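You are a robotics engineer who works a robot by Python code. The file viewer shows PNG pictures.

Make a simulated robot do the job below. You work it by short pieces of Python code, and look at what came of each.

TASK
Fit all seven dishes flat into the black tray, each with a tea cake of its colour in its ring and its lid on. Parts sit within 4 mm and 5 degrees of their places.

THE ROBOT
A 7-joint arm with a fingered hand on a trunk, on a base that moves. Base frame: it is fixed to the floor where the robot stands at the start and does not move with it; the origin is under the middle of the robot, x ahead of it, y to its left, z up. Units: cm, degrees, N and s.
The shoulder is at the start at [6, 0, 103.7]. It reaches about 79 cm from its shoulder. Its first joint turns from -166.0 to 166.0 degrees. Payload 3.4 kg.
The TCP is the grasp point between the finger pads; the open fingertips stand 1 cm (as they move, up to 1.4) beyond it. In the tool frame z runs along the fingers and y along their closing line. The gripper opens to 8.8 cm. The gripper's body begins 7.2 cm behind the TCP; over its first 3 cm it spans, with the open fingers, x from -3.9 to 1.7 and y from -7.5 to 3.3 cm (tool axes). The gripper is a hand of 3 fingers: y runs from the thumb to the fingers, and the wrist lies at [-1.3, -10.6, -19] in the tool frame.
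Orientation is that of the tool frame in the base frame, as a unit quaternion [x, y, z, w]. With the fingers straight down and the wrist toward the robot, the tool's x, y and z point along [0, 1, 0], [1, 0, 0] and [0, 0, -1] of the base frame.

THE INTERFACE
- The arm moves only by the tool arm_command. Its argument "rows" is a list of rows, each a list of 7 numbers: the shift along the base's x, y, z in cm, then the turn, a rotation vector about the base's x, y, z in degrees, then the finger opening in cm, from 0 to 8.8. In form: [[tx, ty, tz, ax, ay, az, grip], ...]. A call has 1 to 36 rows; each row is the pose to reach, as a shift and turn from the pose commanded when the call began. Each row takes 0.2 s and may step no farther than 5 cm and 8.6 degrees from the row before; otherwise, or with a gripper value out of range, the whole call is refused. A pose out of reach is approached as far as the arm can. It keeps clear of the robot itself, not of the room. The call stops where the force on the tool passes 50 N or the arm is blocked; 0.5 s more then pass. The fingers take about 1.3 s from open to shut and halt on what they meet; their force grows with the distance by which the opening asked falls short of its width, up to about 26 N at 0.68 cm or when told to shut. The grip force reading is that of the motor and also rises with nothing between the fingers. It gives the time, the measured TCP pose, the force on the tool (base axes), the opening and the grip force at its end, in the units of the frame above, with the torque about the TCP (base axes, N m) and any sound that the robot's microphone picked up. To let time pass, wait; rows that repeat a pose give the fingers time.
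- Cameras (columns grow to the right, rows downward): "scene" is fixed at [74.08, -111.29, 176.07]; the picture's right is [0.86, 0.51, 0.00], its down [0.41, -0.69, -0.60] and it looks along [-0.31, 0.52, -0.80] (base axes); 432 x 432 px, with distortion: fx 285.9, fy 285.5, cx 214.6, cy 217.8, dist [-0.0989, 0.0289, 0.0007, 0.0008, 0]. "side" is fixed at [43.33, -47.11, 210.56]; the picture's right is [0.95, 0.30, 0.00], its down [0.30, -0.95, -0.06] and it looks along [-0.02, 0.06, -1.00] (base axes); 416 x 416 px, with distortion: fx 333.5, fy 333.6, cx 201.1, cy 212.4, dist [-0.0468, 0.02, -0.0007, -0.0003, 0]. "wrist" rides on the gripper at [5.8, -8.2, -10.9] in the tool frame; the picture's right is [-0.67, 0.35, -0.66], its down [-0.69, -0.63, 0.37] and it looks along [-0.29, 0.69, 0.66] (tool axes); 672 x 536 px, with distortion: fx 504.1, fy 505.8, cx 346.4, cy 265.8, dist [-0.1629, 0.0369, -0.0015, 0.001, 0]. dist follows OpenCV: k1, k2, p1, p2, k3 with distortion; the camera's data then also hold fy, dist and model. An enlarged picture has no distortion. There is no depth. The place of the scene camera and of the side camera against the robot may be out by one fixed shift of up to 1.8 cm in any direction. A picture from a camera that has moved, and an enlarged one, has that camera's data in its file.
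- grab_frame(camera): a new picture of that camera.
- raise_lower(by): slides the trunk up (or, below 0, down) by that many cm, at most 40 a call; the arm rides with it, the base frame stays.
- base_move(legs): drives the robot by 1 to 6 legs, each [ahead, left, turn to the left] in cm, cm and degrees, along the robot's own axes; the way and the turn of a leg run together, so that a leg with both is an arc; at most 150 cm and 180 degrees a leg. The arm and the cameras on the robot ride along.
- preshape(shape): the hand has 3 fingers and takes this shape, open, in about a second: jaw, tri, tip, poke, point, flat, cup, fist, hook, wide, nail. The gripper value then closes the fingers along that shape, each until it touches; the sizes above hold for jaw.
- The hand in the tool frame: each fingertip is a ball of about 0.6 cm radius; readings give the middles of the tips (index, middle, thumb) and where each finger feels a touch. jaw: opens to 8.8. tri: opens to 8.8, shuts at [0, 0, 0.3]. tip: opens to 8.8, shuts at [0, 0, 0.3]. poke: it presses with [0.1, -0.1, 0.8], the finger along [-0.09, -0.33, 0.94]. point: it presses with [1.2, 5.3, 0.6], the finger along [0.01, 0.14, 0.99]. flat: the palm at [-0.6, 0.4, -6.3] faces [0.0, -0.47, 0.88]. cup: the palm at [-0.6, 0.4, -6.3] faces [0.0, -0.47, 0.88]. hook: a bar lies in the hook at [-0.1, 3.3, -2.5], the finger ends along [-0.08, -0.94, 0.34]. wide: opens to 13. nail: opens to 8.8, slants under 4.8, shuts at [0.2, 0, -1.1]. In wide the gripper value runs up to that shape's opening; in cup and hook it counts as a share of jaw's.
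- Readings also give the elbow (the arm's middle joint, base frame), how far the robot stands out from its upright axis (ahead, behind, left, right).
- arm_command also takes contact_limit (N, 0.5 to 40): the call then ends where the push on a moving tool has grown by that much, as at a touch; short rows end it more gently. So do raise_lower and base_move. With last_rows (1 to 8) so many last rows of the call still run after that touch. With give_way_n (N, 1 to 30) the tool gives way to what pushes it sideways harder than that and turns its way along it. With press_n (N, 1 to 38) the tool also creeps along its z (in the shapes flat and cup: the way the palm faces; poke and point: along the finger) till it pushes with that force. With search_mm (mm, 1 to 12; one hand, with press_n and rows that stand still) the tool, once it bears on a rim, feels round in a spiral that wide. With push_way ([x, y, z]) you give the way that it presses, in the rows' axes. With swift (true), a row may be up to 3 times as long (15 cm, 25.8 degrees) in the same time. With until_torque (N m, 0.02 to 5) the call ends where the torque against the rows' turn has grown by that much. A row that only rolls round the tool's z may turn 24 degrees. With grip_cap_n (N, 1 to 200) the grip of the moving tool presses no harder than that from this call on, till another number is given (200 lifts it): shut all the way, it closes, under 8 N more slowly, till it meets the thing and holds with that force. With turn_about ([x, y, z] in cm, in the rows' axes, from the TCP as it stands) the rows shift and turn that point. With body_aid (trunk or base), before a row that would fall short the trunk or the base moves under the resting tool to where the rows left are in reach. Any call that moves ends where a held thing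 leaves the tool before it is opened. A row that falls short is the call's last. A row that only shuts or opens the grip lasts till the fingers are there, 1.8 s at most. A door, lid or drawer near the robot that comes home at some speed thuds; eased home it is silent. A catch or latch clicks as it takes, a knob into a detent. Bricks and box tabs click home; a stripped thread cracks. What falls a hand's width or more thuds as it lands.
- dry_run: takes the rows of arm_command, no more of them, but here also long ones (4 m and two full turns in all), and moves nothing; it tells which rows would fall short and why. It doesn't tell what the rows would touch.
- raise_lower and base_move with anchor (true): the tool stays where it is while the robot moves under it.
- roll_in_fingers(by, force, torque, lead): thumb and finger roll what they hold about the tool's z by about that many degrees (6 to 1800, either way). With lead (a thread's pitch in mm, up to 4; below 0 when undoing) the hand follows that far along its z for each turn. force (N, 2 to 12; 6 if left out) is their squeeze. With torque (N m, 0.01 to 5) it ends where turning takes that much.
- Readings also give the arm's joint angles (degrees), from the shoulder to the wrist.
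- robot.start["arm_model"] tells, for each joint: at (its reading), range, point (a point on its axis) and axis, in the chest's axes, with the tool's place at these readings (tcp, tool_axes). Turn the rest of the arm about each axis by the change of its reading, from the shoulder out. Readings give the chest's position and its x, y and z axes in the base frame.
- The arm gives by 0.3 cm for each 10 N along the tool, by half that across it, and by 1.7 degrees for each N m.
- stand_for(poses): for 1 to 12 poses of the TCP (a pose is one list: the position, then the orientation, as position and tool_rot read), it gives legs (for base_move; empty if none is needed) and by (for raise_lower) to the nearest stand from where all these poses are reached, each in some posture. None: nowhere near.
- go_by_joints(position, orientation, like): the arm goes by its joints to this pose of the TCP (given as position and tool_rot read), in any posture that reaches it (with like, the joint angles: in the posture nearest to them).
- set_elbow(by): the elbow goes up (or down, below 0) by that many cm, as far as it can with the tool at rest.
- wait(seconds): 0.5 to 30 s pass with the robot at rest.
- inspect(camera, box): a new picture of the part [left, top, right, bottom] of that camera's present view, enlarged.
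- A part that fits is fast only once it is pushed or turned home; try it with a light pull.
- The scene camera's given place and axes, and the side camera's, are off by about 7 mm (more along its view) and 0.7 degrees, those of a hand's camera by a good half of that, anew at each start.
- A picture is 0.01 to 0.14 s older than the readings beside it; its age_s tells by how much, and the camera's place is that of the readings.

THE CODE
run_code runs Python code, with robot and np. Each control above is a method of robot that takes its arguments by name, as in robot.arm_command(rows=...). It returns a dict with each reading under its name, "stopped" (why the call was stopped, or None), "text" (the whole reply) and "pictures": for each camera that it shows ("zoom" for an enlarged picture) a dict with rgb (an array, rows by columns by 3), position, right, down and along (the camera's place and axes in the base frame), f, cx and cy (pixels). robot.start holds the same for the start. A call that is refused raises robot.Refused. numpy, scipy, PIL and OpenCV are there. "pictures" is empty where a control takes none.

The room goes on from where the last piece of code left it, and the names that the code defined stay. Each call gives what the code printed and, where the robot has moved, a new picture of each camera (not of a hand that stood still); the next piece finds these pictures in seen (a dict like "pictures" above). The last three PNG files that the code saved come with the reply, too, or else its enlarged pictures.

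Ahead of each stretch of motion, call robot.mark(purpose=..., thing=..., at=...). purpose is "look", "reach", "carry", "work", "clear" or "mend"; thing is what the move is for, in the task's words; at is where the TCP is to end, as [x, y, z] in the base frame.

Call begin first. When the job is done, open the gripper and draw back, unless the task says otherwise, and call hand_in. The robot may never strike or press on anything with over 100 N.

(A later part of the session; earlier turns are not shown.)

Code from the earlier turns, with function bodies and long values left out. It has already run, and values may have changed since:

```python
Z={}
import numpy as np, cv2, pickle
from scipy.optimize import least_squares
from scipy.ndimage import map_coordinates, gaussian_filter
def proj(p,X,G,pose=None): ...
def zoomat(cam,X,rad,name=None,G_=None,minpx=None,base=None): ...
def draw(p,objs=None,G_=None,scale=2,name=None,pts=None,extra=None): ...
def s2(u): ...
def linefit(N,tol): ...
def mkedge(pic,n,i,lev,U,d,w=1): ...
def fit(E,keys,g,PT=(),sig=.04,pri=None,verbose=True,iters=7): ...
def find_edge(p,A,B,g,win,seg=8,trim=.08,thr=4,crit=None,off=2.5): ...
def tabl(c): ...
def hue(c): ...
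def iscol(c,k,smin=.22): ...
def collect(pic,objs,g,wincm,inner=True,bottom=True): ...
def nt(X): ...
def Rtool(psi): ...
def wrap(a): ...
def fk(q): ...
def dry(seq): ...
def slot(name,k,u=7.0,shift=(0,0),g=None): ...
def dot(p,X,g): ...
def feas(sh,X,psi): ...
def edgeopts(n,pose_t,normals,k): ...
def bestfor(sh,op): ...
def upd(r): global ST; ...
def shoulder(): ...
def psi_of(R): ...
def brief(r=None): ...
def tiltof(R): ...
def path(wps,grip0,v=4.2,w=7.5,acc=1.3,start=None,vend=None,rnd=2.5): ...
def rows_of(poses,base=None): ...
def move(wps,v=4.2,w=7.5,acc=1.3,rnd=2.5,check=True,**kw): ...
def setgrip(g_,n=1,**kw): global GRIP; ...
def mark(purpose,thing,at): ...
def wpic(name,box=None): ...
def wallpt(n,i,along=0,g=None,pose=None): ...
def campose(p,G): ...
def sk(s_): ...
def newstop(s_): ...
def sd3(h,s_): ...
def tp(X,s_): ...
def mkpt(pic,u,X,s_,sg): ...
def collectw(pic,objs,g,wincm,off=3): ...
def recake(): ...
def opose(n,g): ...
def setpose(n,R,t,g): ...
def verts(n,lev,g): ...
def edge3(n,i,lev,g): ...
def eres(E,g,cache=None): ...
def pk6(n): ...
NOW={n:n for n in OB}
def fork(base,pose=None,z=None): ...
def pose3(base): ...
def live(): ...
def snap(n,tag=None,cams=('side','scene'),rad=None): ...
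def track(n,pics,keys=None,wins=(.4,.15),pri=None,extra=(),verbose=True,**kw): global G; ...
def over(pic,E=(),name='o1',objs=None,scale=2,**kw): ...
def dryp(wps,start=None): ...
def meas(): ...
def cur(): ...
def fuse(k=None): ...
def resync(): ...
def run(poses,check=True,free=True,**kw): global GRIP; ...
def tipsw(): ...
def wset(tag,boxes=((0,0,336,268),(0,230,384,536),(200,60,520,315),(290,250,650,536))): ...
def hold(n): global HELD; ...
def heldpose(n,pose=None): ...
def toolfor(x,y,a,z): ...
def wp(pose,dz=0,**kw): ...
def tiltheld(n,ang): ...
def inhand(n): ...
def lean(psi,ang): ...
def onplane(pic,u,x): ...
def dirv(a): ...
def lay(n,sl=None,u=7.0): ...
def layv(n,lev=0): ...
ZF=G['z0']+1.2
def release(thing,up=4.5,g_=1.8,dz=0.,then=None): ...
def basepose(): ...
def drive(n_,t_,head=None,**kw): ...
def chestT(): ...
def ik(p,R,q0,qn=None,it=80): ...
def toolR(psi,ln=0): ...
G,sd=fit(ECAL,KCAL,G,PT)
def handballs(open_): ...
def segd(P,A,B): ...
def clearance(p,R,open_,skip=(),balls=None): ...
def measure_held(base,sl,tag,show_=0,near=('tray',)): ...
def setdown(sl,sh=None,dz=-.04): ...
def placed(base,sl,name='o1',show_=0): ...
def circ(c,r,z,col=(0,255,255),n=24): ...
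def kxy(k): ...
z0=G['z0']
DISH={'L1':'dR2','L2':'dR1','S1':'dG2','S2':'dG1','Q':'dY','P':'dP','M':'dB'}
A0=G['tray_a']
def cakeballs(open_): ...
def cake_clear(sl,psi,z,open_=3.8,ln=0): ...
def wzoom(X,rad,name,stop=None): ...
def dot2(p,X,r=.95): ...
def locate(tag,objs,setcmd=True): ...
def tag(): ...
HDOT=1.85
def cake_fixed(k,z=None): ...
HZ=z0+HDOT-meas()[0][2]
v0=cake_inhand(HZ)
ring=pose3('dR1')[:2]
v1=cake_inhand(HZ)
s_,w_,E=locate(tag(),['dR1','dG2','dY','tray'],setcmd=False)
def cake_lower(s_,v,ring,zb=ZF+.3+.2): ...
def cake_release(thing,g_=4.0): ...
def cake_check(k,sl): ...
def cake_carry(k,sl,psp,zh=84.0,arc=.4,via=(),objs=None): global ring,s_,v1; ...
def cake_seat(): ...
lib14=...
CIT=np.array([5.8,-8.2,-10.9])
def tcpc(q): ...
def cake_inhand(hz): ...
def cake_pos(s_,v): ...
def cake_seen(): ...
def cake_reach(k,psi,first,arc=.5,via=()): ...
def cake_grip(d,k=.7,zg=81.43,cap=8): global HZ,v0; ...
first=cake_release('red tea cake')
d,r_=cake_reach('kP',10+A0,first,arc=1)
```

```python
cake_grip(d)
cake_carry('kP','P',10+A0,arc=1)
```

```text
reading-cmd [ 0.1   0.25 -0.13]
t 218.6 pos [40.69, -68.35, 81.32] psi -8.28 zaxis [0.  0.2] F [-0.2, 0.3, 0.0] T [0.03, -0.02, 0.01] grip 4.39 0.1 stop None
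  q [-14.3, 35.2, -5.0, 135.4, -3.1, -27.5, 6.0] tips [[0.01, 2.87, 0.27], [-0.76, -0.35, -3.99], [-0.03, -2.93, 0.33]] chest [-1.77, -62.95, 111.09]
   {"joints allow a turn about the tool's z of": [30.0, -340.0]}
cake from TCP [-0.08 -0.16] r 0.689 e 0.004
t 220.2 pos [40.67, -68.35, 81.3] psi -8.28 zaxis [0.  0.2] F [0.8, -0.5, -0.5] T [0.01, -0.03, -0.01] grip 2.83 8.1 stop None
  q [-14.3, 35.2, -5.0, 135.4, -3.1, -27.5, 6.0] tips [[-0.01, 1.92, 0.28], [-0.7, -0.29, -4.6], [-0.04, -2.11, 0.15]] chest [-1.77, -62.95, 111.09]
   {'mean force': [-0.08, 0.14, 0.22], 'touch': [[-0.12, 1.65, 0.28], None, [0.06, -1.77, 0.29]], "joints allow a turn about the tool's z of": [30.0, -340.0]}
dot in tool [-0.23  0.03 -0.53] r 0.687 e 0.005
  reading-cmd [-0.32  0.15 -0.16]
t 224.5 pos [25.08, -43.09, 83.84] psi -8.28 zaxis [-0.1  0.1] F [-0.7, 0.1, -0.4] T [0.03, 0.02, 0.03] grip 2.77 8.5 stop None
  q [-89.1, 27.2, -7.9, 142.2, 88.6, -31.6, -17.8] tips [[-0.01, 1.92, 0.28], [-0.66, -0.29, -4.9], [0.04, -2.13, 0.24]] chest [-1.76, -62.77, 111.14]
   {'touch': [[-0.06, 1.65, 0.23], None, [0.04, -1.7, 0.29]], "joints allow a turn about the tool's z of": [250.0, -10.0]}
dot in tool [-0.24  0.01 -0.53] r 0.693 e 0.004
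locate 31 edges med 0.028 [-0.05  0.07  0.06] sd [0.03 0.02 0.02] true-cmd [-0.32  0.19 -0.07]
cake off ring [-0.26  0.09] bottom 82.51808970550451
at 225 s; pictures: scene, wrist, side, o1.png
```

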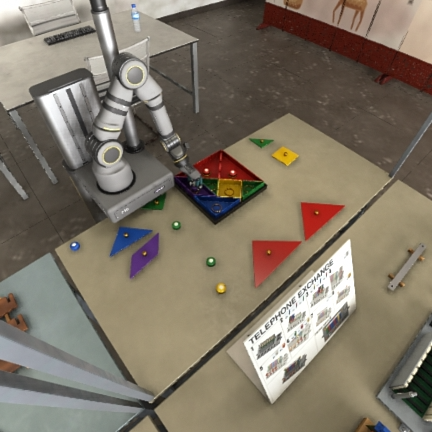

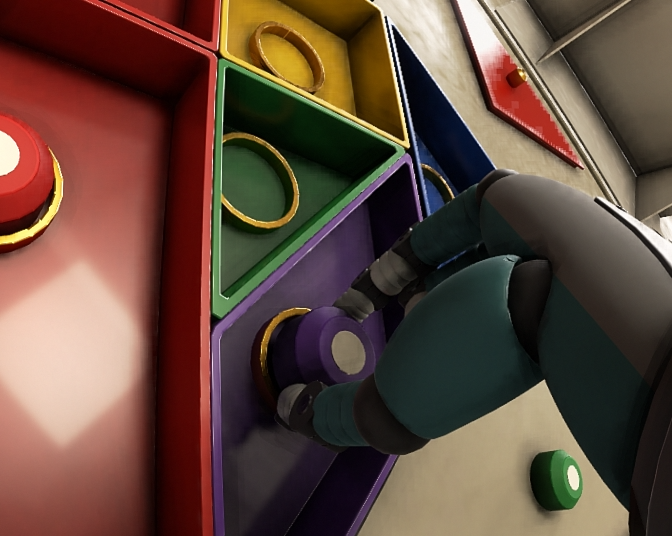

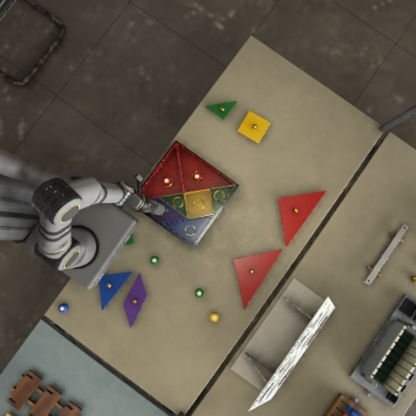

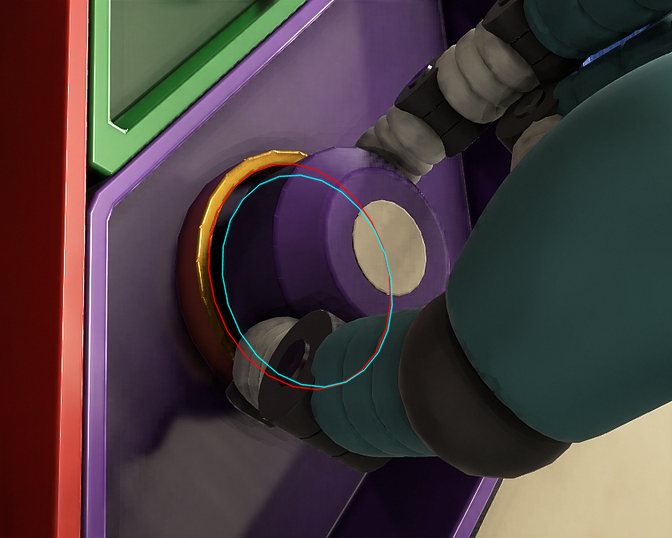

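```python
def cake_measure(objs=None):
    global v1,s_
    v1=cake_inhand(HZ);s_,w_,E=locate(tag(),objs or (list(DISH.values())+['tray']),setcmd=False)
    X=cake_pos(s_,v1);print('cake off ring',X[:2]-ring,'bottom %.2f'%(X[2]-HDOT))
    q=wzoom(np.r_[ring,83],3.6,'tmpk',s_);draw(q,[],name='o1',scale=1,extra=circ(ring,1.82,ZF+.88,(255,0,0))+circ(X[:2],1.66,X[2]-HDOT,(0,255,255)))
    return X
def cake_seat():
    X=cake_pos(s_,v1)
    if np.linalg.norm(X[:2]-ring)>.19:
        move([dict(p=cur()[0]+np.r_[ring-X[:2],82.3-(X[2]-HDOT)])],v=.4,acc=.25);cake_measure()
    va=v1;r=cake_lower(s_,v1,ring,zb=ZF+.3+.25);v2=cake_inhand(HZ)
    if r['stopped'] or np.linalg.norm(v2-va)>.12:raise RuntimeError('look: cake may be on the ring')
cake_seat()
first=cake_release('purple tea cake',3.8)
d,r_=cake_reach('kG2',5+A0,first,arc=1)
cake_check('kP','P')
```

```text
reading-cmd [-0.08  0.09 -0.01]
t 225.3 pos [25.53, -43.21, 83.75] psi -8.28 zaxis [-0.1  0.1] F [-0.4, -0.1, 0.2] T [0.0, 0.0, 0.0] grip 2.77 7.8 stop None
  q [-88.5, 27.5, -8.4, 141.9, 87.8, -31.2, -17.7] tips [[-0.01, 1.92, 0.28], [-0.66, -0.29, -4.9], [0.04, -2.13, 0.24]] chest [-1.75, -62.77, 111.14]
   {'touch': [[-0.03, 1.59, 0.28], None, [-0.03, -1.72, 0.26]], "joints allow a turn about the tool's z of": [250.0, -10.0]}
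dot in tool [-0.23  0.01 -0.53] r 0.693 e 0.003
locate 29 edges med 0.028 [-0.13 -0.05  0.01] sd [0.03 0.02 0.02] true-cmd [-0.2   0.02  0.01]
cake off ring [ 0.16 -0.  ] bottom 82.49
cake off ring [ 0.16 -0.  ] down -0.7161047499809712
  reading-cmd [0.1  0.11 0.14]
t 226.5 pos [25.54, -43.18, 83.18] psi -8.28 zaxis [-0.1  0.1] F [0.1, -1.0, 1.4] T [-0.01, 0.05, 0.01] grip 2.77 7.8 stop None
  q [-88.6, 29.5, -8.2, 141.3, 85.8, -31.1, -15.0] tips [[-0.01, 1.92, 0.28], [-0.66, -0.29, -4.9], [0.04, -2.13, 0.24]] chest [-1.76, -62.78, 111.15]
   {'touch': [[-0.09, 1.68, 0.27], None, [-0.13, -1.82, 0.35]], "joints allow a turn about the tool's z of": [250.0, -10.0]}
dot in tool [-0.24 -0.01 -0.53] r 0.693 e 0.003
  reading-cmd [0.1  0.1  0.08]
kG2 moved by [-0. -0.]
  reading-cmd [ 0.07 -0.01 -0.03]
t 232.3 pos [48.88, -68.82, 83.17] psi -12.91 zaxis [0.  0.2] F [-0.5, -0.1, -0.5] T [0.0, -0.01, 0.01] grip 4.93 0.0 stop None
  q [-11.9, 38.6, -0.2, 118.1, 19.1, -14.2, -12.1] tips [[-0.02, 2.98, 0.33], [-0.65, -0.31, -4.02], [-0.05, -3.23, 0.28]] chest [-1.78, -62.92, 111.26]
   {"joints allow a turn about the tool's z of": [20.0, -200.0]}
cake from TCP [-0.01 -0.1 ] r 0.690 e 0.004
  kP side off ring [0.07 0.06] r 0.68 e 0.013
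  kP scene off ring [0.03 0.11] r 0.67 e 0.021
at 232 s; pictures: scene, wrist, side, o1.png, o3.png
```

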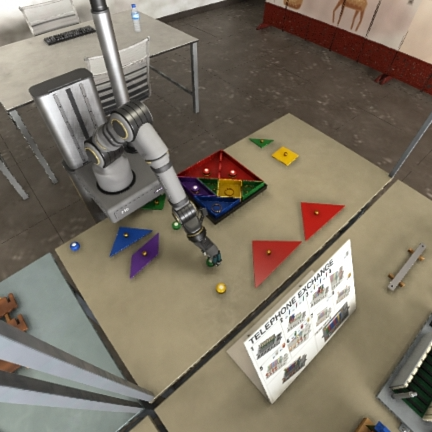

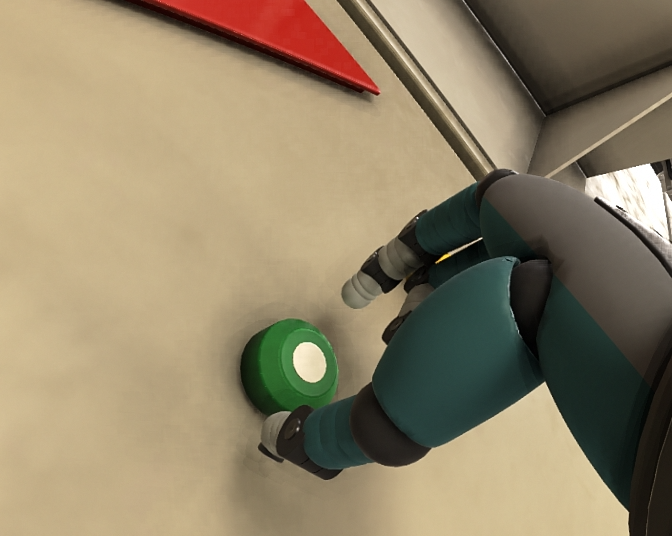

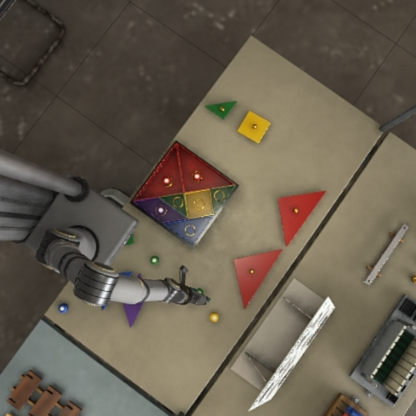

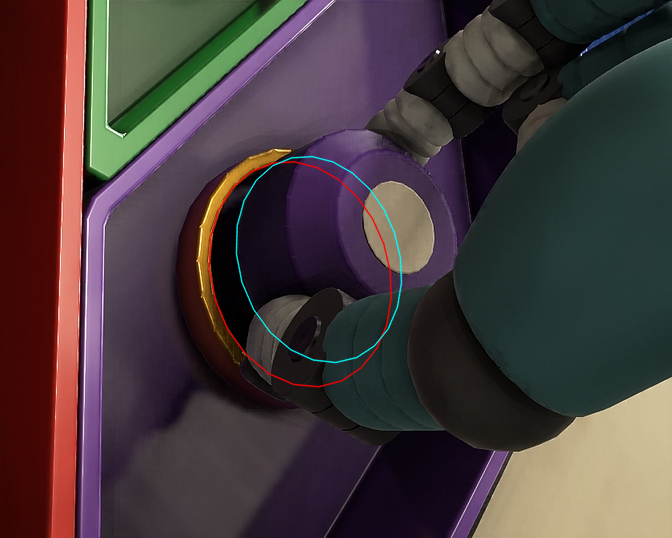

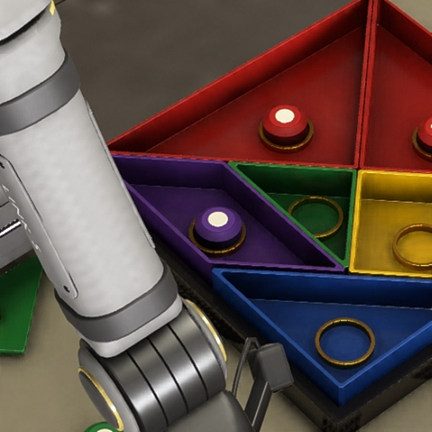

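```python
cake_grip(d,zg=81.48,cap=6)
q=wpic('tmp',[250,200,500,470]);draw(q,[],name='o1',scale=2)
q=zoomat('scene',meas()[0]+[0,0,2],3,'tmp2',minpx=36);draw(q,[],name='o2')
```

```text
reading-cmd [ 0.13 -0.19 -0.12]
t 233.3 pos [48.94, -69.07, 81.38] psi -12.91 zaxis [0.  0.2] F [-0.1, 0.6, -0.4] T [0.02, 0.01, 0.0] grip 4.41 0.2 stop None
  q [-10.5, 42.3, 1.0, 116.6, 17.8, -16.4, -11.5] tips [[-0.04, 2.8, 0.23], [-0.65, -0.31, -4.02], [0.0, -2.9, 0.31]] chest [-1.77, -62.92, 111.26]
   {"joints allow a turn about the tool's z of": [20.0, -200.0]}
cake from TCP [-0.1   0.07] r 0.693 e 0.005
t 234.8 pos [48.94, -69.06, 81.36] psi -12.91 zaxis [0.  0.2] F [0.6, -0.1, 0.0] T [-0.02, -0.01, 0.0] grip 3.03 5.9 stop None
  q [-10.5, 42.3, 1.0, 116.5, 17.7, -16.4, -11.4] tips [[0.03, 2.03, 0.28], [-0.69, -0.27, -4.51], [0.0, -2.26, 0.31]] chest [-1.78, -62.92, 111.26]
   {'mean force': [-0.23, -0.02, -0.1], 'touch': [[0.05, 1.63, 0.3], None, [0.1, -1.85, 0.14]], "joints allow a turn about the tool's z of": [20.0, -200.0]}
dot in tool [ 0.04 -0.03 -0.49] r 0.695 e 0.005
at 235 s; pictures: scene, wrist, side, o1.png, o2.png
```

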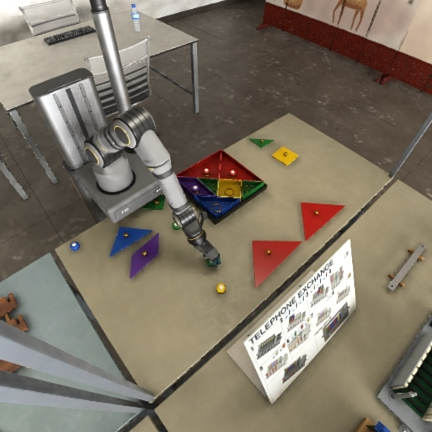

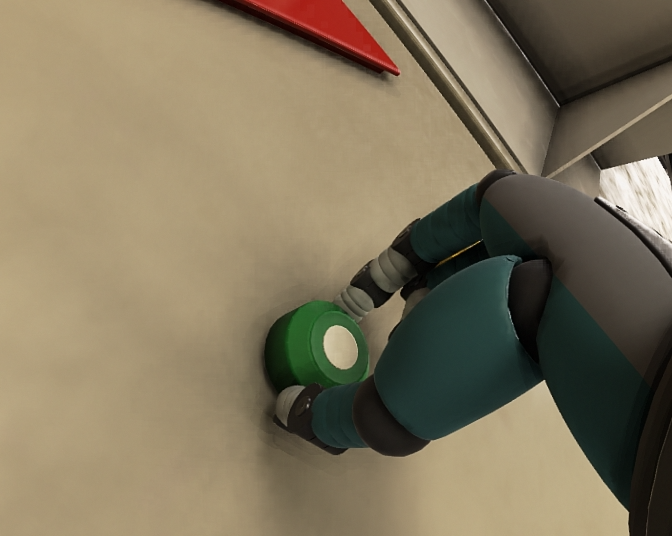

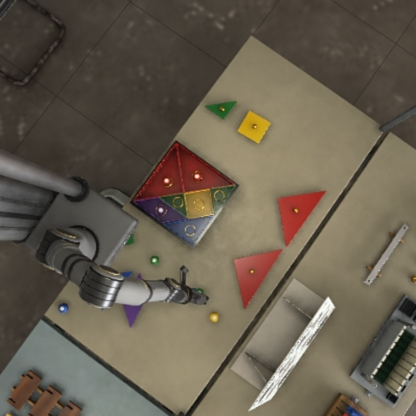

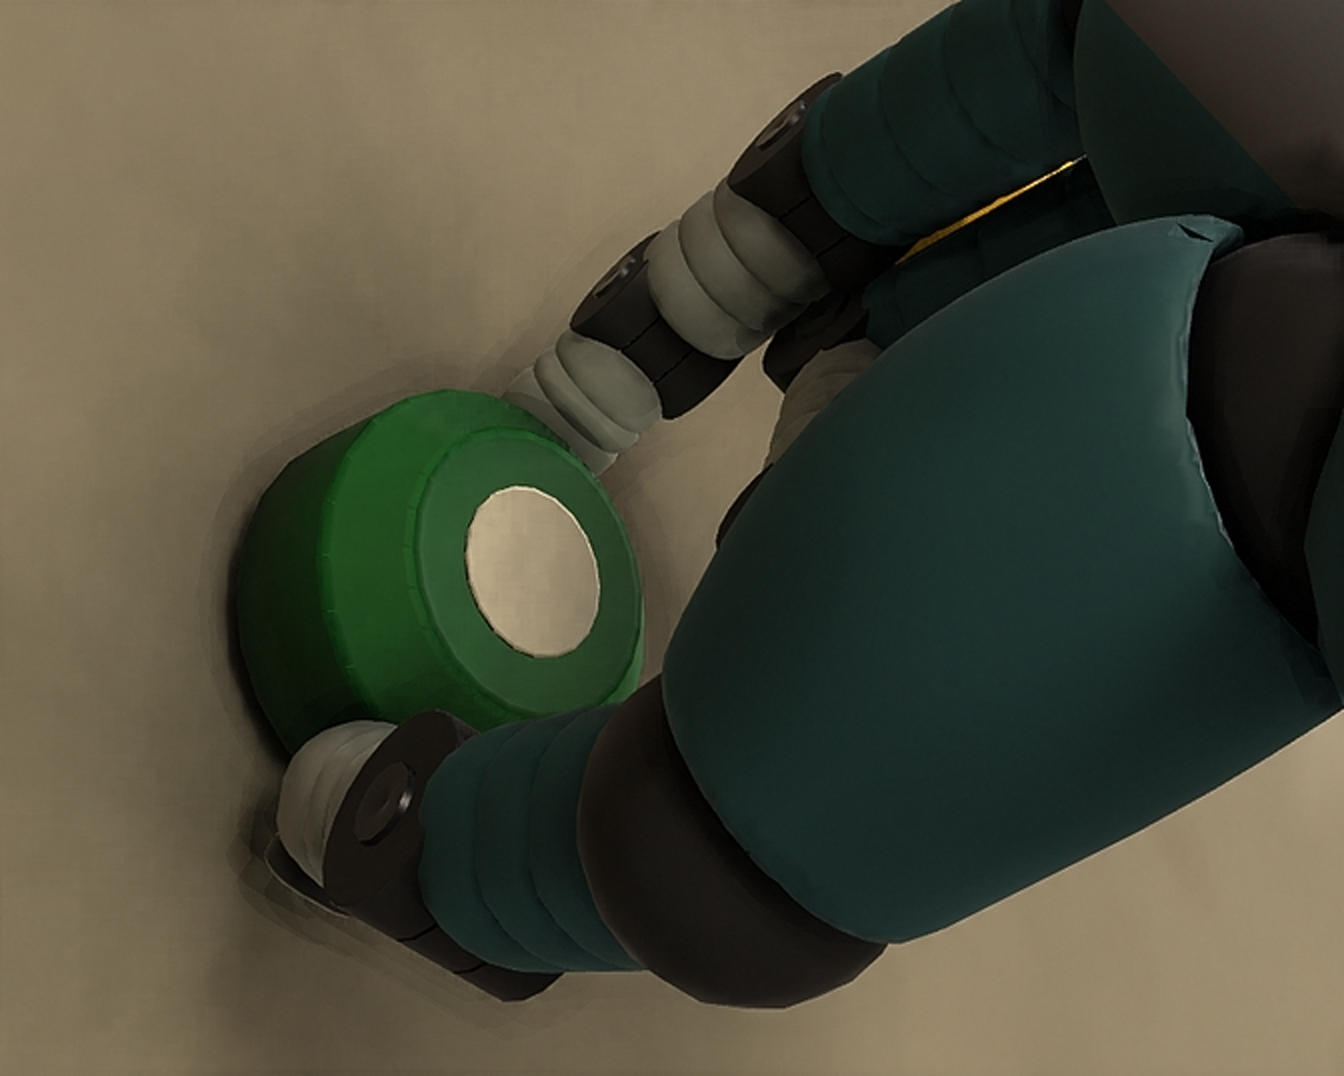

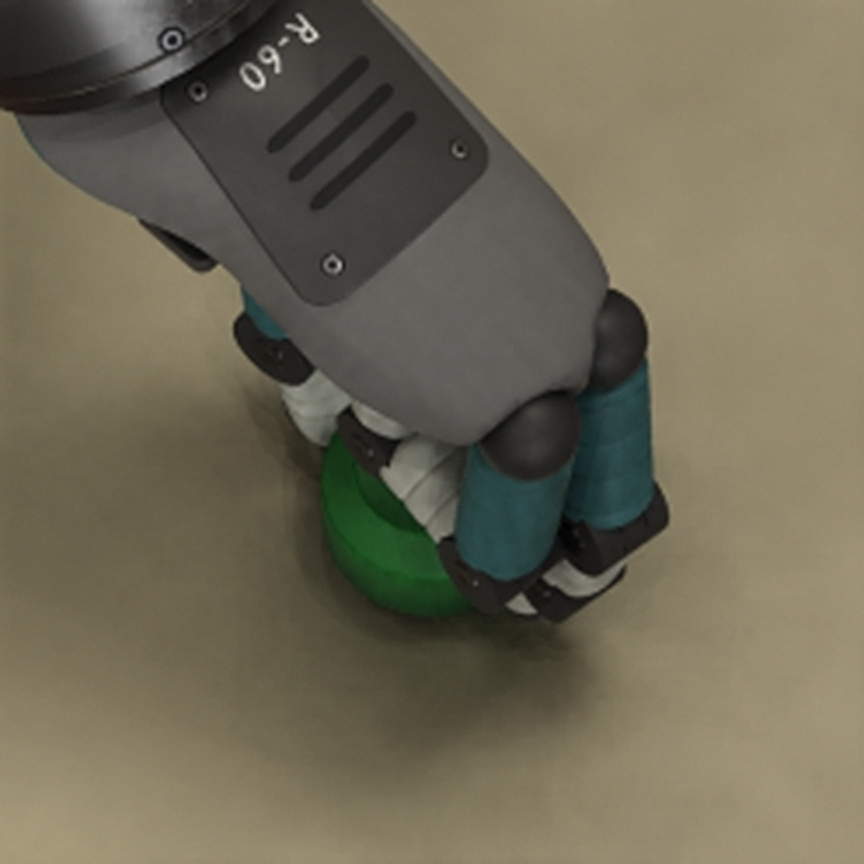

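```python
pL=tcpc(Z['tmp']);RL=meas()[1].as_matrix()
for x in [.7,.85,1.0,1.2]:print(x,'DIP',onplane('tmp',(615,278),x),'PIP',onplane('tmp',(783,125),x),'thumbIP',onplane('tmp',(385,802),x))
def tipballs(dy=0,dt=0):
    out=[]
    for pts in [np.array([[0,2.05+dy,.3,.55],[.2,2.95+dy,-.75,.68],[.45,3.6+dy*.7,-2.8,.8]]),np.array([[0,-2.2-dt,.25,.6],[0,-2.3-dt,-1.6,.75],[0,-3.3,-4,1.]])]:
        for a,b in zip(pts,pts[1:]):out+=[a+t*(b-a) for t in np.arange(0,1,.1)]
    return np.array(out)
def tip_clear(sl,psi,z,dy,dt,ln=0):
    c=pose3(DISH[sl])[:2];d=clearance(np.r_[c,z],toolR(psi,ln),0,skip=[b for b in NOW if b!=DISH[sl]],balls=tipballs(dy,dt));return min(d.values()) if d else 1.5
for dy,dt in [(0,0),(.2,.2)]:
    res_=[]
    for a in list(range(-24,6,3))+list(range(177,207,3)):
        zs=[z for z in np.arange(83.1,85.6,.1) if tip_clear('S2',a+A0,z,dy,dt)>=0];res_.append((a,round(float(zs[0]),1) if zs else 99))
    print(dy,res_)
```

```text
0.7 DIP [ 0.7   2.83 -0.7 ] PIP [ 0.7   4.07 -2.29] thumbIP [ 0.7  -2.96 -1.27]
0.85 DIP [ 0.85  2.5  -1.01] PIP [ 0.85  3.7  -2.55] thumbIP [ 0.85 -3.13 -1.56]
1.0 DIP [ 1.    2.17 -1.32] PIP [ 1.    3.34 -2.82] thumbIP [ 1.   -3.3  -1.85]
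1.2 DIP [ 1.2   1.73 -1.73] PIP [ 1.2   2.85 -3.17] thumbIP [ 1.2  -3.53 -2.25]
0 [(-24, 85.0), (-21, 84.9), (-18, 84.7), (-15, 84.3), (-12, 83.8), (-9, 83.8), (-6, 84.1), (-3, 84.2), (0, 84.3), (3, 84.4), (177, 84.1), (180, 83.9), (183, 83.4), (186, 83.1), (189, 83.3), (192, 83.9), (195, 84.4), (198, 84.8), (201, 84.9), (204, 85.0)]
0.2 [(-24, 85.1), (-21, 85.1), (-18, 85.1), (-15, 85.0), (-12, 84.9), (-9, 84.6), (-6, 84.2), (-3, 84.3), (0, 84.4), (3, 84.5), (177, 84.3), (180, 84.2), (183, 84.0), (186, 84.0), (189, 84.7), (192, 84.9), (195, 85.0), (198, 85.1), (201, 85.1), (204, 85.1)]
at 235 s; pictures: none, as the robot has not moved
```

```python
def tipballs(dy=0,dt=0):
    out=[]
    for pts in [np.array([[0,1.98+dy,.3,.55],[.15,2.75+dy,-.75,.68],[.45,3.6+dy*.7,-2.7,.8]]),np.array([[0,-2.13-dt,.25,.6],[.05,-2.98-dt,-1.45,.72],[0,-3.6,-4,1.]])]:
        for a,b in zip(pts,pts[1:]):out+=[a+t*(b-a) for t in np.arange(0,1,.1)]
    return np.array(out)
def tip_clear(sl,psi,z,dy,off):
    R=toolR(psi);c=pose3(DISH[sl])[:2]-R.apply([off,0,0])[:2];d=clearance(np.r_[c,z],R,0,skip=[b for b in NOW if b!=DISH[sl]],balls=tipballs(dy,dy));return min(d.values()) if d else 1.5
for off in [.45,.6,.75]:
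    print(off,[(a,tip_clear('S2',a+A0,83.2,0,off),tip_clear('S2',a+A0,83.2,.2,off)) for a in (-6,-3,0,3)])
p,R=cur();p2=p+R.apply([-.58,0,-.06])
run([(p,R,3.7),(p2,R,3.7)],check=False);setgrip(0,2,grip_cap_n=6)
HZ=z0+HDOT-(meas()[0][2]+cur()[0][2]+tcpc(wpic('_b'))[2])/3
def cake_inhand(hz,x=0):
    s_=newstop('p'+tag());R=meas()[1];q=wzoom(meas()[0]+R.apply([x,0,-hz]),2.6,'tmpk',s_);p=tcpc(q);X=p+R.apply([x,0,-hz]);c,r_,e=dot2(q,X)
    v=R.inv().apply(np.r_[c,X[2]]-p);print('dot in tool',v,'r %.3f e %.3f'%(r_,e));return v
v0=cake_inhand(HZ,.55)
```

```text
0.45 [(-6, -0.14, -0.28), (-3, -0.04, -0.17), (0, -0.12, -0.24), (3, -0.23, -0.35)]
0.6 [(-6, -0.06, -0.19), (-3, 0.05, -0.08), (0, -0.02, -0.14), (3, -0.14, -0.26)]
0.75 [(-6, 0.03, -0.11), (-3, 0.14, 0.01), (0, 0.07, -0.04), (3, -0.04, -0.17)]
  reading-cmd [ 0.17 -0.16 -0.11]
t 237.6 pos [48.87, -69.65, 81.43] psi -12.91 zaxis [0.  0.2] F [0.1, 0.6, 1.8] T [0.0, 0.02, 0.0] grip 2.95 3.6 stop None
  q [-9.0, 42.2, 1.6, 116.7, 16.4, -16.3, -11.3] tips [[0.06, 1.98, 0.37], [-0.76, -0.31, -4.47], [-0.03, -2.12, 0.19]] chest [-1.78, -62.92, 111.26]
   {'mean force': [-0.09, 0.2, -0.01], 'touch': [[0.07, 1.59, 0.28], None, [0.07, -1.54, 0.22]], "joints allow a turn about the tool's z of": [20.0, -200.0]}
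dot in tool [ 0.71  0.09 -0.38] r 0.695 e 0.008
at 238 s; pictures: scene, wrist, side, 602_zoom.png
```

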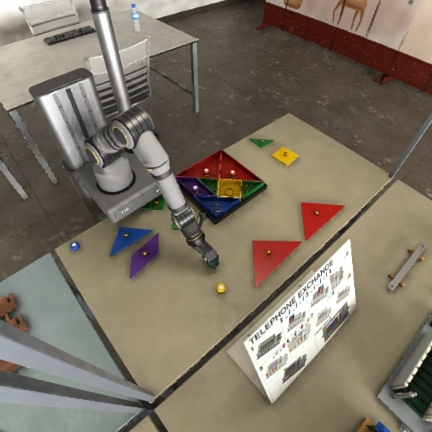

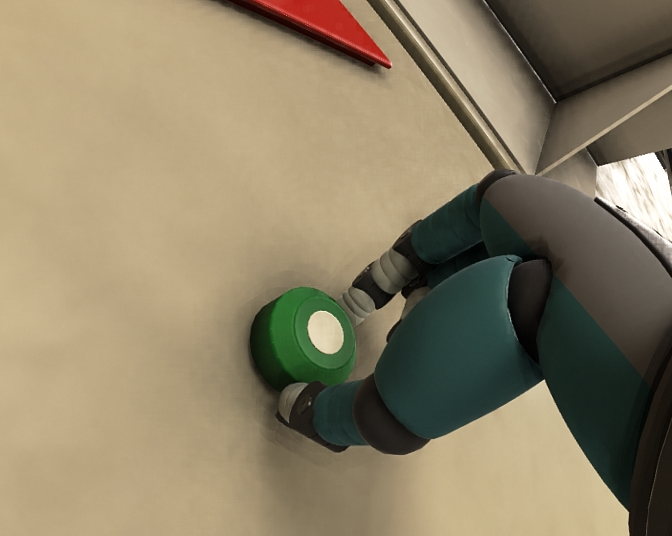

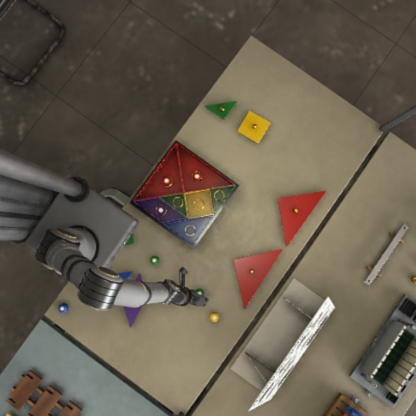

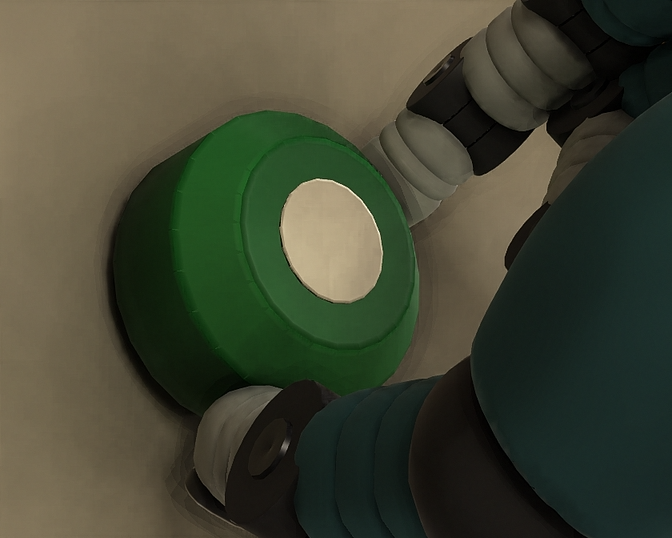

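```python
ring=pose3('dG1')[:2];mark('carry','green tea cake',np.r_[ring,83.2])
p=cur()[0];move([dict(p=p+[0,0,1.5])],v=1,acc=.4)
v1=cake_inhand(HZ,.7);q=Z['tmpk'];X=tcpc(q)+meas()[1].apply(v1);q['stop']=None
draw(q,[],name='o1',scale=1,extra=circ(X[:2],1.66,X[2]-HDOT)+circ(X[:2],1.66,X[2]-HDOT+1.25,(255,255,0)))
```

```text
reading-cmd [-0.01 -0.06  0.16]
t 238.9 pos [48.72, -69.56, 83.18] psi -12.91 zaxis [0.  0.2] F [0.3, 0.0, 0.0] T [0.02, -0.01, 0.01] grip 3.05 4.4 stop None
  q [-9.8, 38.9, 0.7, 117.9, 17.2, -14.2, -11.7] tips [[0.07, 2.0, 0.32], [-0.71, -0.29, -4.74], [-0.03, -2.03, 0.21]] chest [-1.78, -62.92, 111.26]
   {'touch': [[0.21, 1.6, 0.26], None, [0.13, -1.47, 0.14]], "joints allow a turn about the tool's z of": [20.0, -200.0]}
dot in tool [ 0.72  0.12 -0.38] r 0.699 e 0.008
at 239 s; pictures: scene, wrist, side, o1.png
```

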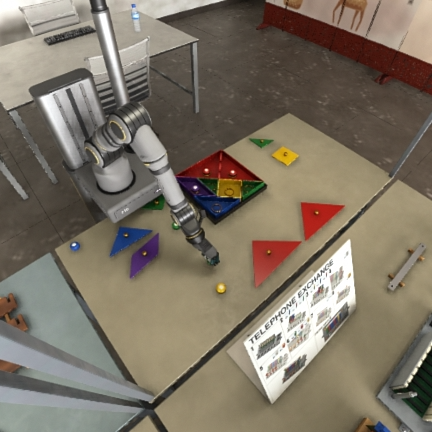

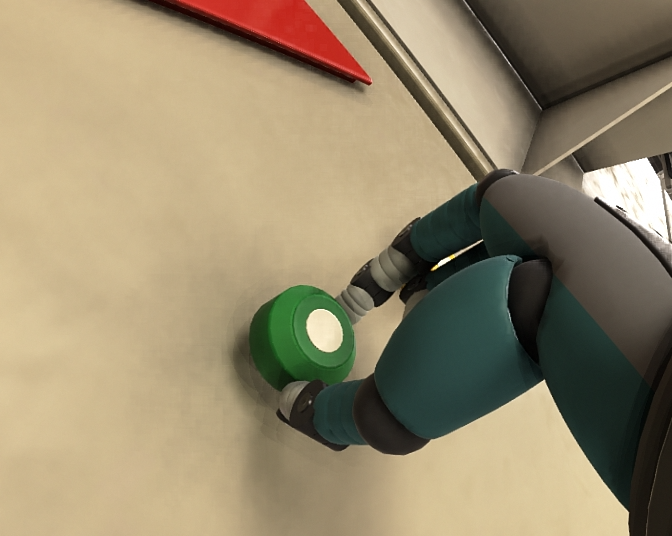

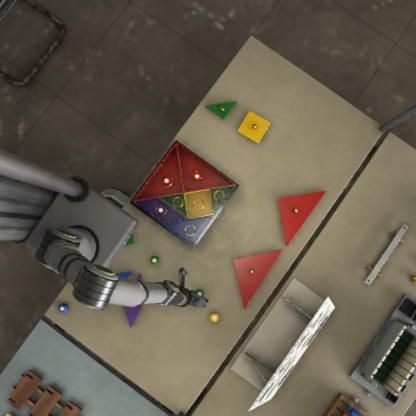

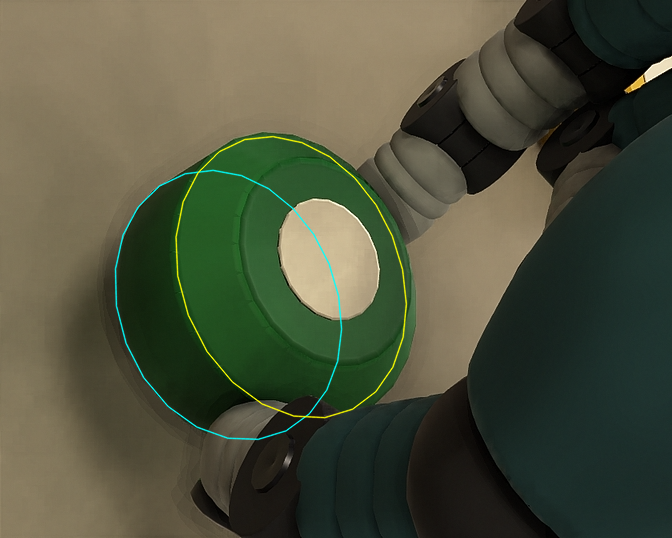

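```python
def cake_inhand(hz,x=None):
    x=v0[0] if x is None else x
    s_=newstop('p'+tag());R=meas()[1];q=wzoom(meas()[0]+R.apply([x,0,-hz]),2.6,'tmpk',s_);p=tcpc(q);X=p+R.apply([x,0,-hz]);c,r_,e=dot2(q,X)
    X=np.r_[c,X[2]];o=campose(q,G)[1];X=o+(X-o)*(1+.5*(.690/r_-1))
    v=R.inv().apply(X-p);print('dot in tool',v,'r %.3f e %.3f'%(r_,e));return v
v0=cake_inhand(HZ,.7)
psp=-3+A0;p=cur()[0];off=toolR(psp).apply(v0)[:2]
move([dict(p=np.r_[p[:2],86.8]),dict(p=np.r_[ring-off,86.9],psi=psp,arc=.6),dict(p=np.r_[ring-off,84.6],v=1.0)],v=3.0,acc=.55,rnd=1.6)
X=cake_measure()
```

```text
dot in tool [ 0.76  0.06 -0.45] r 0.699 e 0.007
  reading-cmd [ 0.03  0.11 -0.06]
t 243.6 pos [30.24, -39.09, 84.54] psi -21.03 zaxis [0. 0.] F [-0.1, -0.5, -0.1] T [0.03, 0.0, 0.03] grip 2.81 5.7 stop None
  q [-79.2, 33.5, -1.8, 124.0, 111.6, -38.6, -36.8] tips [[-0.05, 1.93, 0.26], [-0.72, -0.21, -4.95], [-0.03, -2.03, 0.21]] chest [-1.75, -62.8, 111.02]
   {'touch': [[0.11, 1.59, 0.36], None, [0.21, -1.5, 0.3]], "joints allow a turn about the tool's z of": [280.0, -90.0]}
dot in tool [ 0.91  0.04 -0.42] r 0.695 e 0.012
locate 30 edges med 0.027 [ 0.12 -0.    0.13] sd [0.02 0.02 0.03] true-cmd [0.15 0.09 0.08]
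cake off ring [-0.07  0.35] bottom 83.10
at 244 s; pictures: scene, wrist, side, o1.png
```

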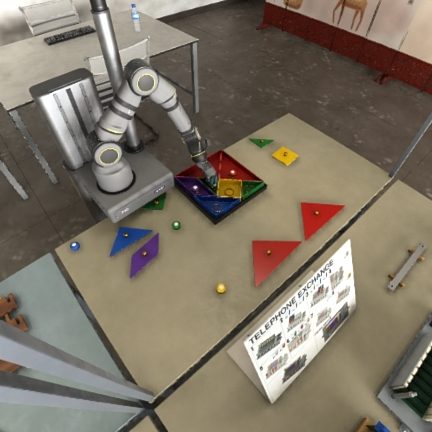

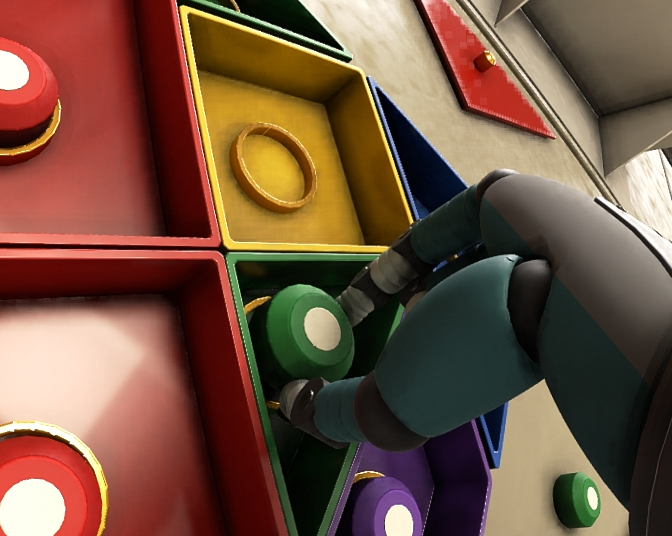

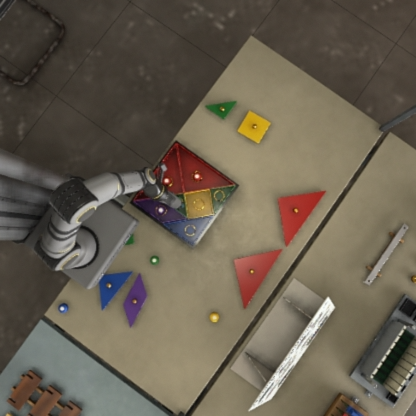

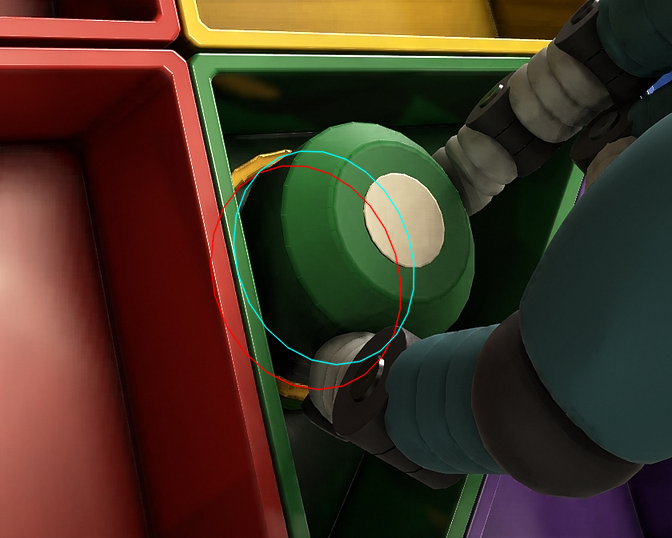

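```python
lib15=r'''
CD=dict(r0=.69,h0=1.85,r1=1.17,h1=1.8,r2=1.66,h2=1.25,r3=1.66,h3=0.)
def cpts(x,j,an,cd):
    R=cv2.Rodrigues(np.radians([x[3],x[4],0.]))[0];r_,h=cd['r%d'%j],cd['h%d'%j]
    return np.c_[r_*np.cos(an),r_*np.sin(an),np.full(len(an),h)]@R.T+x[:3]
def cake_fit(q,x0,freedims=False,fix=(),wins=(.14,.07,.04),name=None,circles=(0,1,2)):
    cd=dict(CD);x=np.array(x0,float);pose=campose(q,G);img=gaussian_filter(q['rgb'].astype(np.float32),(1,1,0));img=np.log(img+12)*60;an=np.linspace(0,2*np.pi,60,endpoint=False)
    dk=['r1','r2','h2','h1'] if freedims else []
    sc=q['f']/np.linalg.norm(x[:3]-pose[1])
    for win in wins:
        obs=[]
        for j in circles:
            U=proj(q,cpts(x,j,an,cd),G,pose);T=proj(q,cpts(x,j,an+.01,cd),G,pose)-U;T/=np.linalg.norm(T,axis=1)[:,None];N=np.c_[-T[:,1],T[:,0]];ss=np.arange(-win*sc-2,win*sc+2,.5)
            for a,u,t,nn in zip(an,U,T,N):
                Q=(u+ss[:,None,None]*nn+np.arange(-3,4)[None,:,None]*t).astype(np.float32);pr=cv2.remap(img,Q[...,0],Q[...,1],cv2.INTER_LINEAR).mean(1);gr=np.linalg.norm(pr[4:]-pr[:-4],axis=1);k=np.argmax(gr)
                if 1<k<len(gr)-2 and gr[k]>3:obs.append((j,a,u+ss[k+2]*nn,nn))
        J=np.array([o[0] for o in obs]);Aa=np.array([o[1] for o in obs]);Uo=np.array([o[2] for o in obs]);No=np.array([o[3] for o in obs])
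        def f(v):
            c2=dict(cd);c2.update(zip(dk,v[5:]));r=np.zeros(len(J))
            for j in circles:
                m=J==j
                if m.any():r[m]=((proj(q,cpts(v,j,Aa[m],c2),G,pose)-Uo[m])*No[m]).sum(1)/sc/.015
            return np.r_[r,[(v[i]-x0[i])/(.001 if i in fix else (.3 if i<3 else 15)) for i in range(5)],[(v[5+i]-CD[k])/.04 for i,k in enumerate(dk)]]
        s_=least_squares(f,np.r_[x,[cd[k] for k in dk]],loss='cauchy');x=s_.x[:5];cd.update(zip(dk,s_.x[5:]))
    if name:
        ex=[]
        for j in range(4):
            P_=cpts(x,j,np.linspace(0,2*np.pi,33),cd);ex+=[(P_[i],P_[i+1],(0,255,255)) for i in range(32)]
        draw(q,[],name=name,scale=2,extra=ex,pts=Uo)
    return x,cd
'''
open('lib15.py','w').write(lib15);exec(lib15)
q=Z['tmp'];c,_,_=dot2(q,np.r_[48.84,-68.95,z0+HDOT]);x,cd=cake_fit(q,[c[0],c[1],z0,0,0],True,fix=(3,4),name='o2');print(x,cd);CD.update(cd)
x,cd=cake_fit(Z['tmpk'],[X[0],X[1],X[2]-HDOT,0,0],name='o1',wins=(.2,.14,.07,.04));print(x,x[:2]-ring)
```

```text
[ 48.61 -68.66  80.21   0.    -0.  ] {'r0': 0.69, 'h0': 1.85, 'r1': np.float64(1.1504618693502469), 'h1': np.float64(1.8469001249112786), 'r2': np.float64(1.6612127380258006), 'h2': np.float64(1.3478163854204843), 'r3': 1.66, 'h3': 0.0}
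[ 30.27 -38.07  83.37  -2.46   1.7 ] [-0.27  0.45]
at 244 s; pictures: o2.png, o1.png
```

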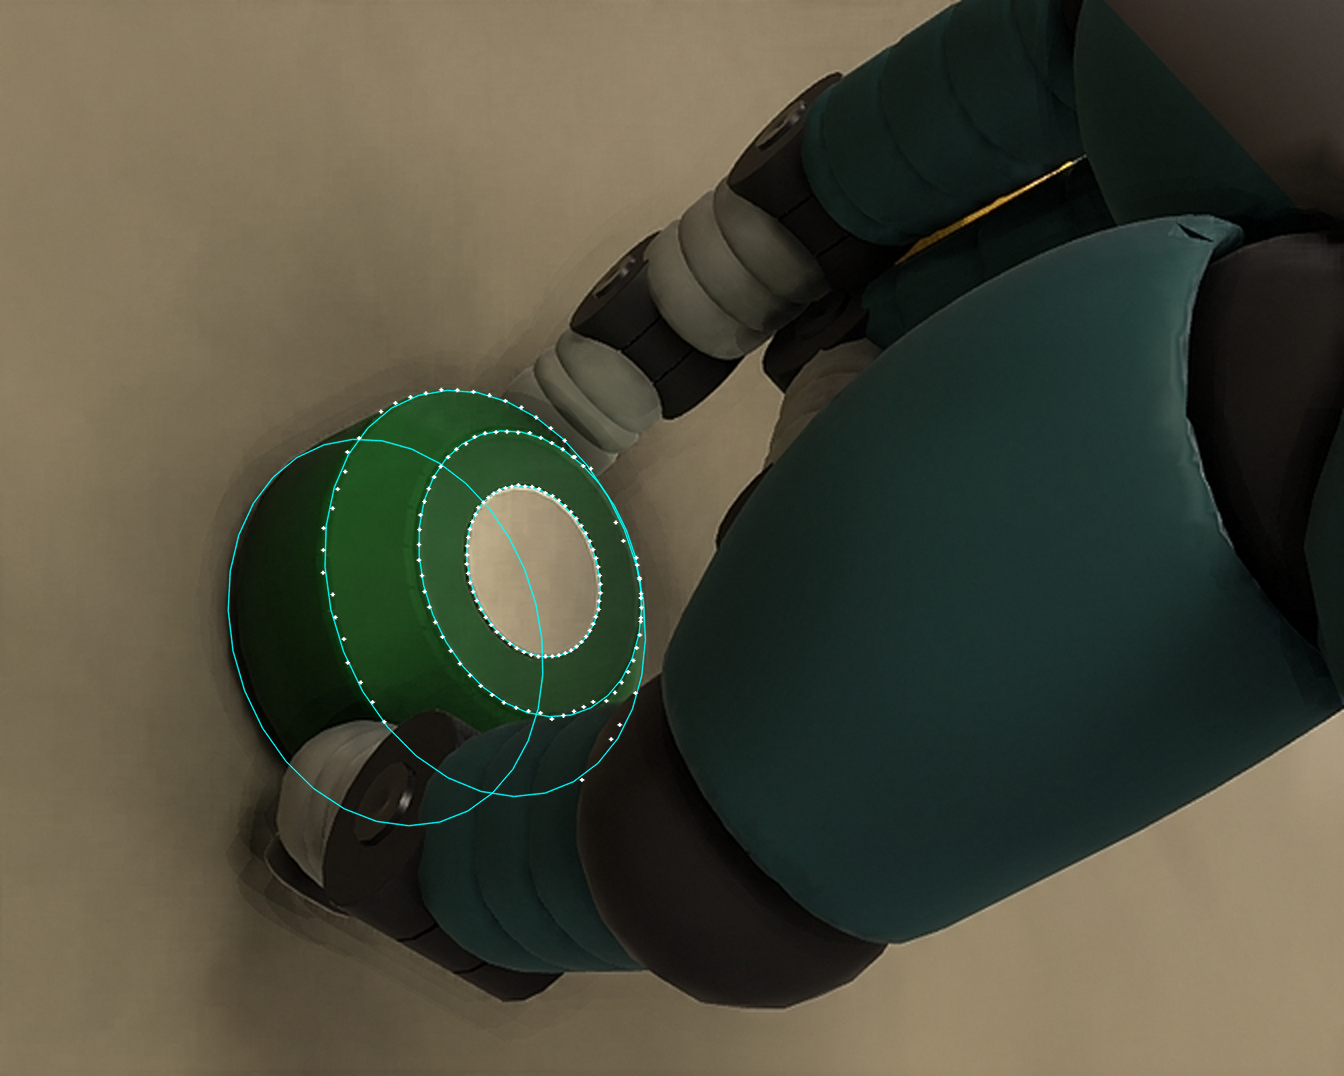

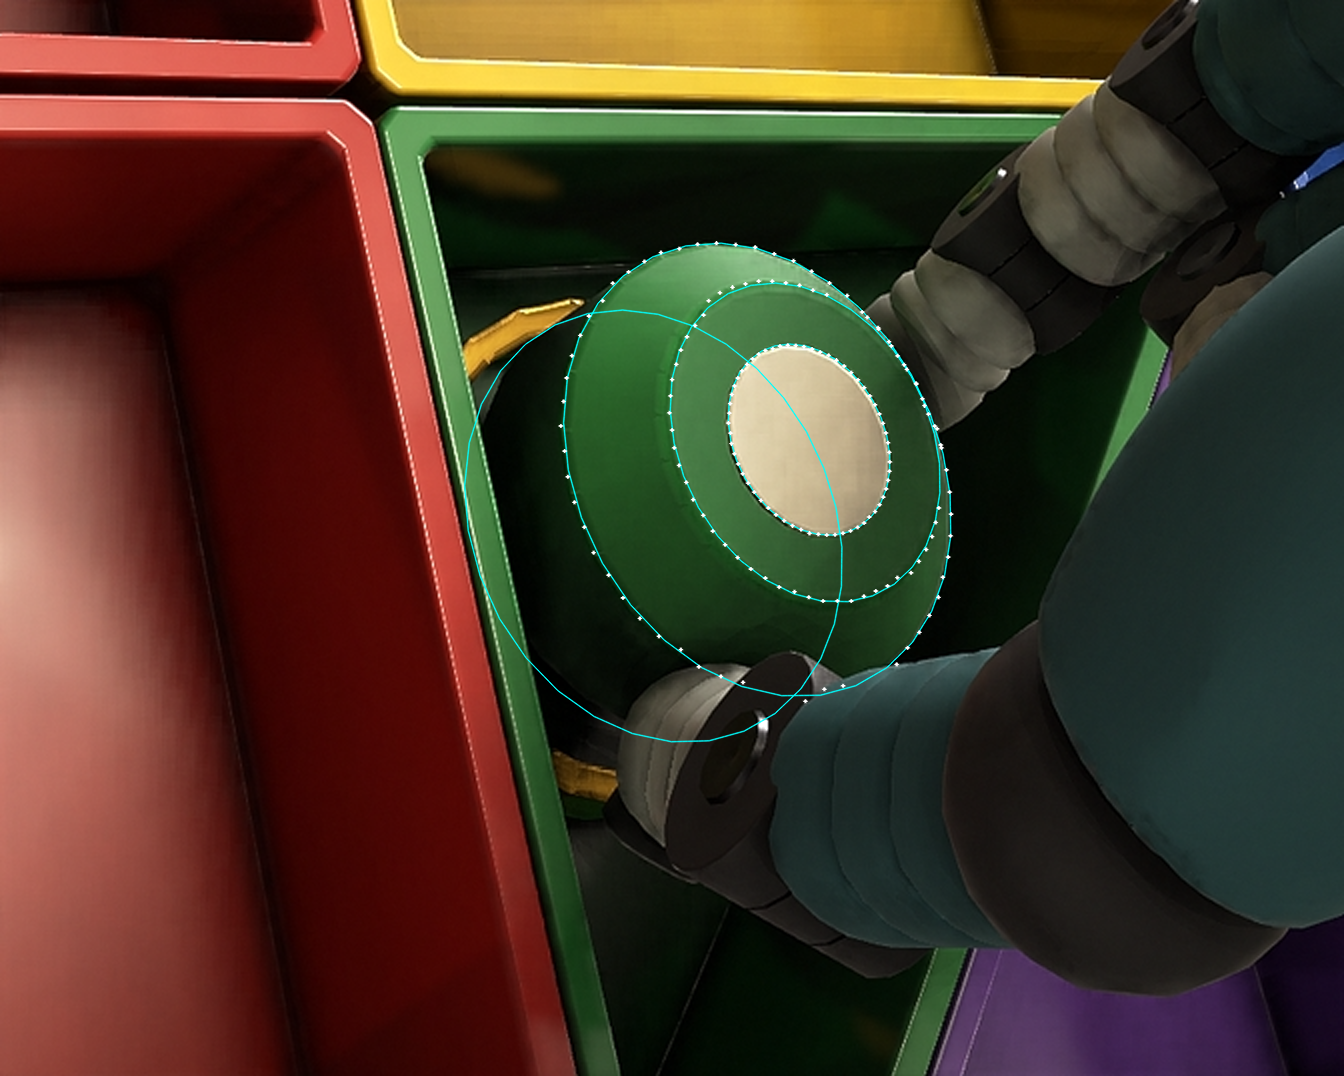

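```python
for k in ['r0','r1','r2','r3']:CD[k]*=1.016
CD['h2']=1.34
def cake_measure2():
    global X,xk
    X=cake_measure();xk,_=cake_fit(Z['tmpk'],[X[0],X[1],X[2]-HDOT,0,0],wins=(.2,.12,.06,.04))
    top=cpts(xk,0,np.linspace(0,2*np.pi,8,endpoint=False),CD).mean(0);foot=X+(xk[:3]-top)
    est=(foot+xk[:3])/2;tc=tcpc(Z['tmpk'])+sd3(G,s_)-cur()[0]
    print('fit',xk[:2]-ring,xk[2:],'-> foot off ring',est[:2]-ring,'z %.2f'%est[2],'true-cmd',tc);return est,tc
move([dict(p=cur()[0]+[.2,-.26,-.3]),dict(p=cur()[0]+[.2,-.26,-.75])],v=.4,acc=.25,rnd=0,contact_limit=3.5)
est,tc=cake_measure2()
```

```text
reading-cmd [ 0.04  0.18 -0.01]
t 244.7 pos [30.45, -39.27, 83.83] psi -21.03 zaxis [-0.1  0.1] F [0.2, 0.1, -0.8] T [-0.02, 0.01, -0.01] grip 2.81 5.9 stop None
  q [-79.0, 34.9, -2.4, 123.7, 110.2, -37.7, -35.5] tips [[-0.05, 1.93, 0.26], [-0.72, -0.21, -4.95], [-0.03, -2.03, 0.21]] chest [-1.75, -62.8, 111.02]
   {'touch': [[0.12, 1.62, 0.29], None, [0.26, -1.46, 0.32]], "joints allow a turn about the tool's z of": [280.0, -90.0]}
dot in tool [ 0.89  0.04 -0.42] r 0.694 e 0.009
locate 30 edges med 0.024 [ 0.09 -0.   -0.1 ] sd [0.02 0.02 0.03] true-cmd [ 0.12  0.15 -0.11]
cake off ring [0.27 0.09] bottom 82.37
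fit [0.17 0.06] [82.45 -2.54  1.81] -> foot off ring [0.19 0.03] z 82.42 true-cmd [ 0.03  0.18 -0.03]
at 245 s; pictures: scene, wrist, side, o1.png
```

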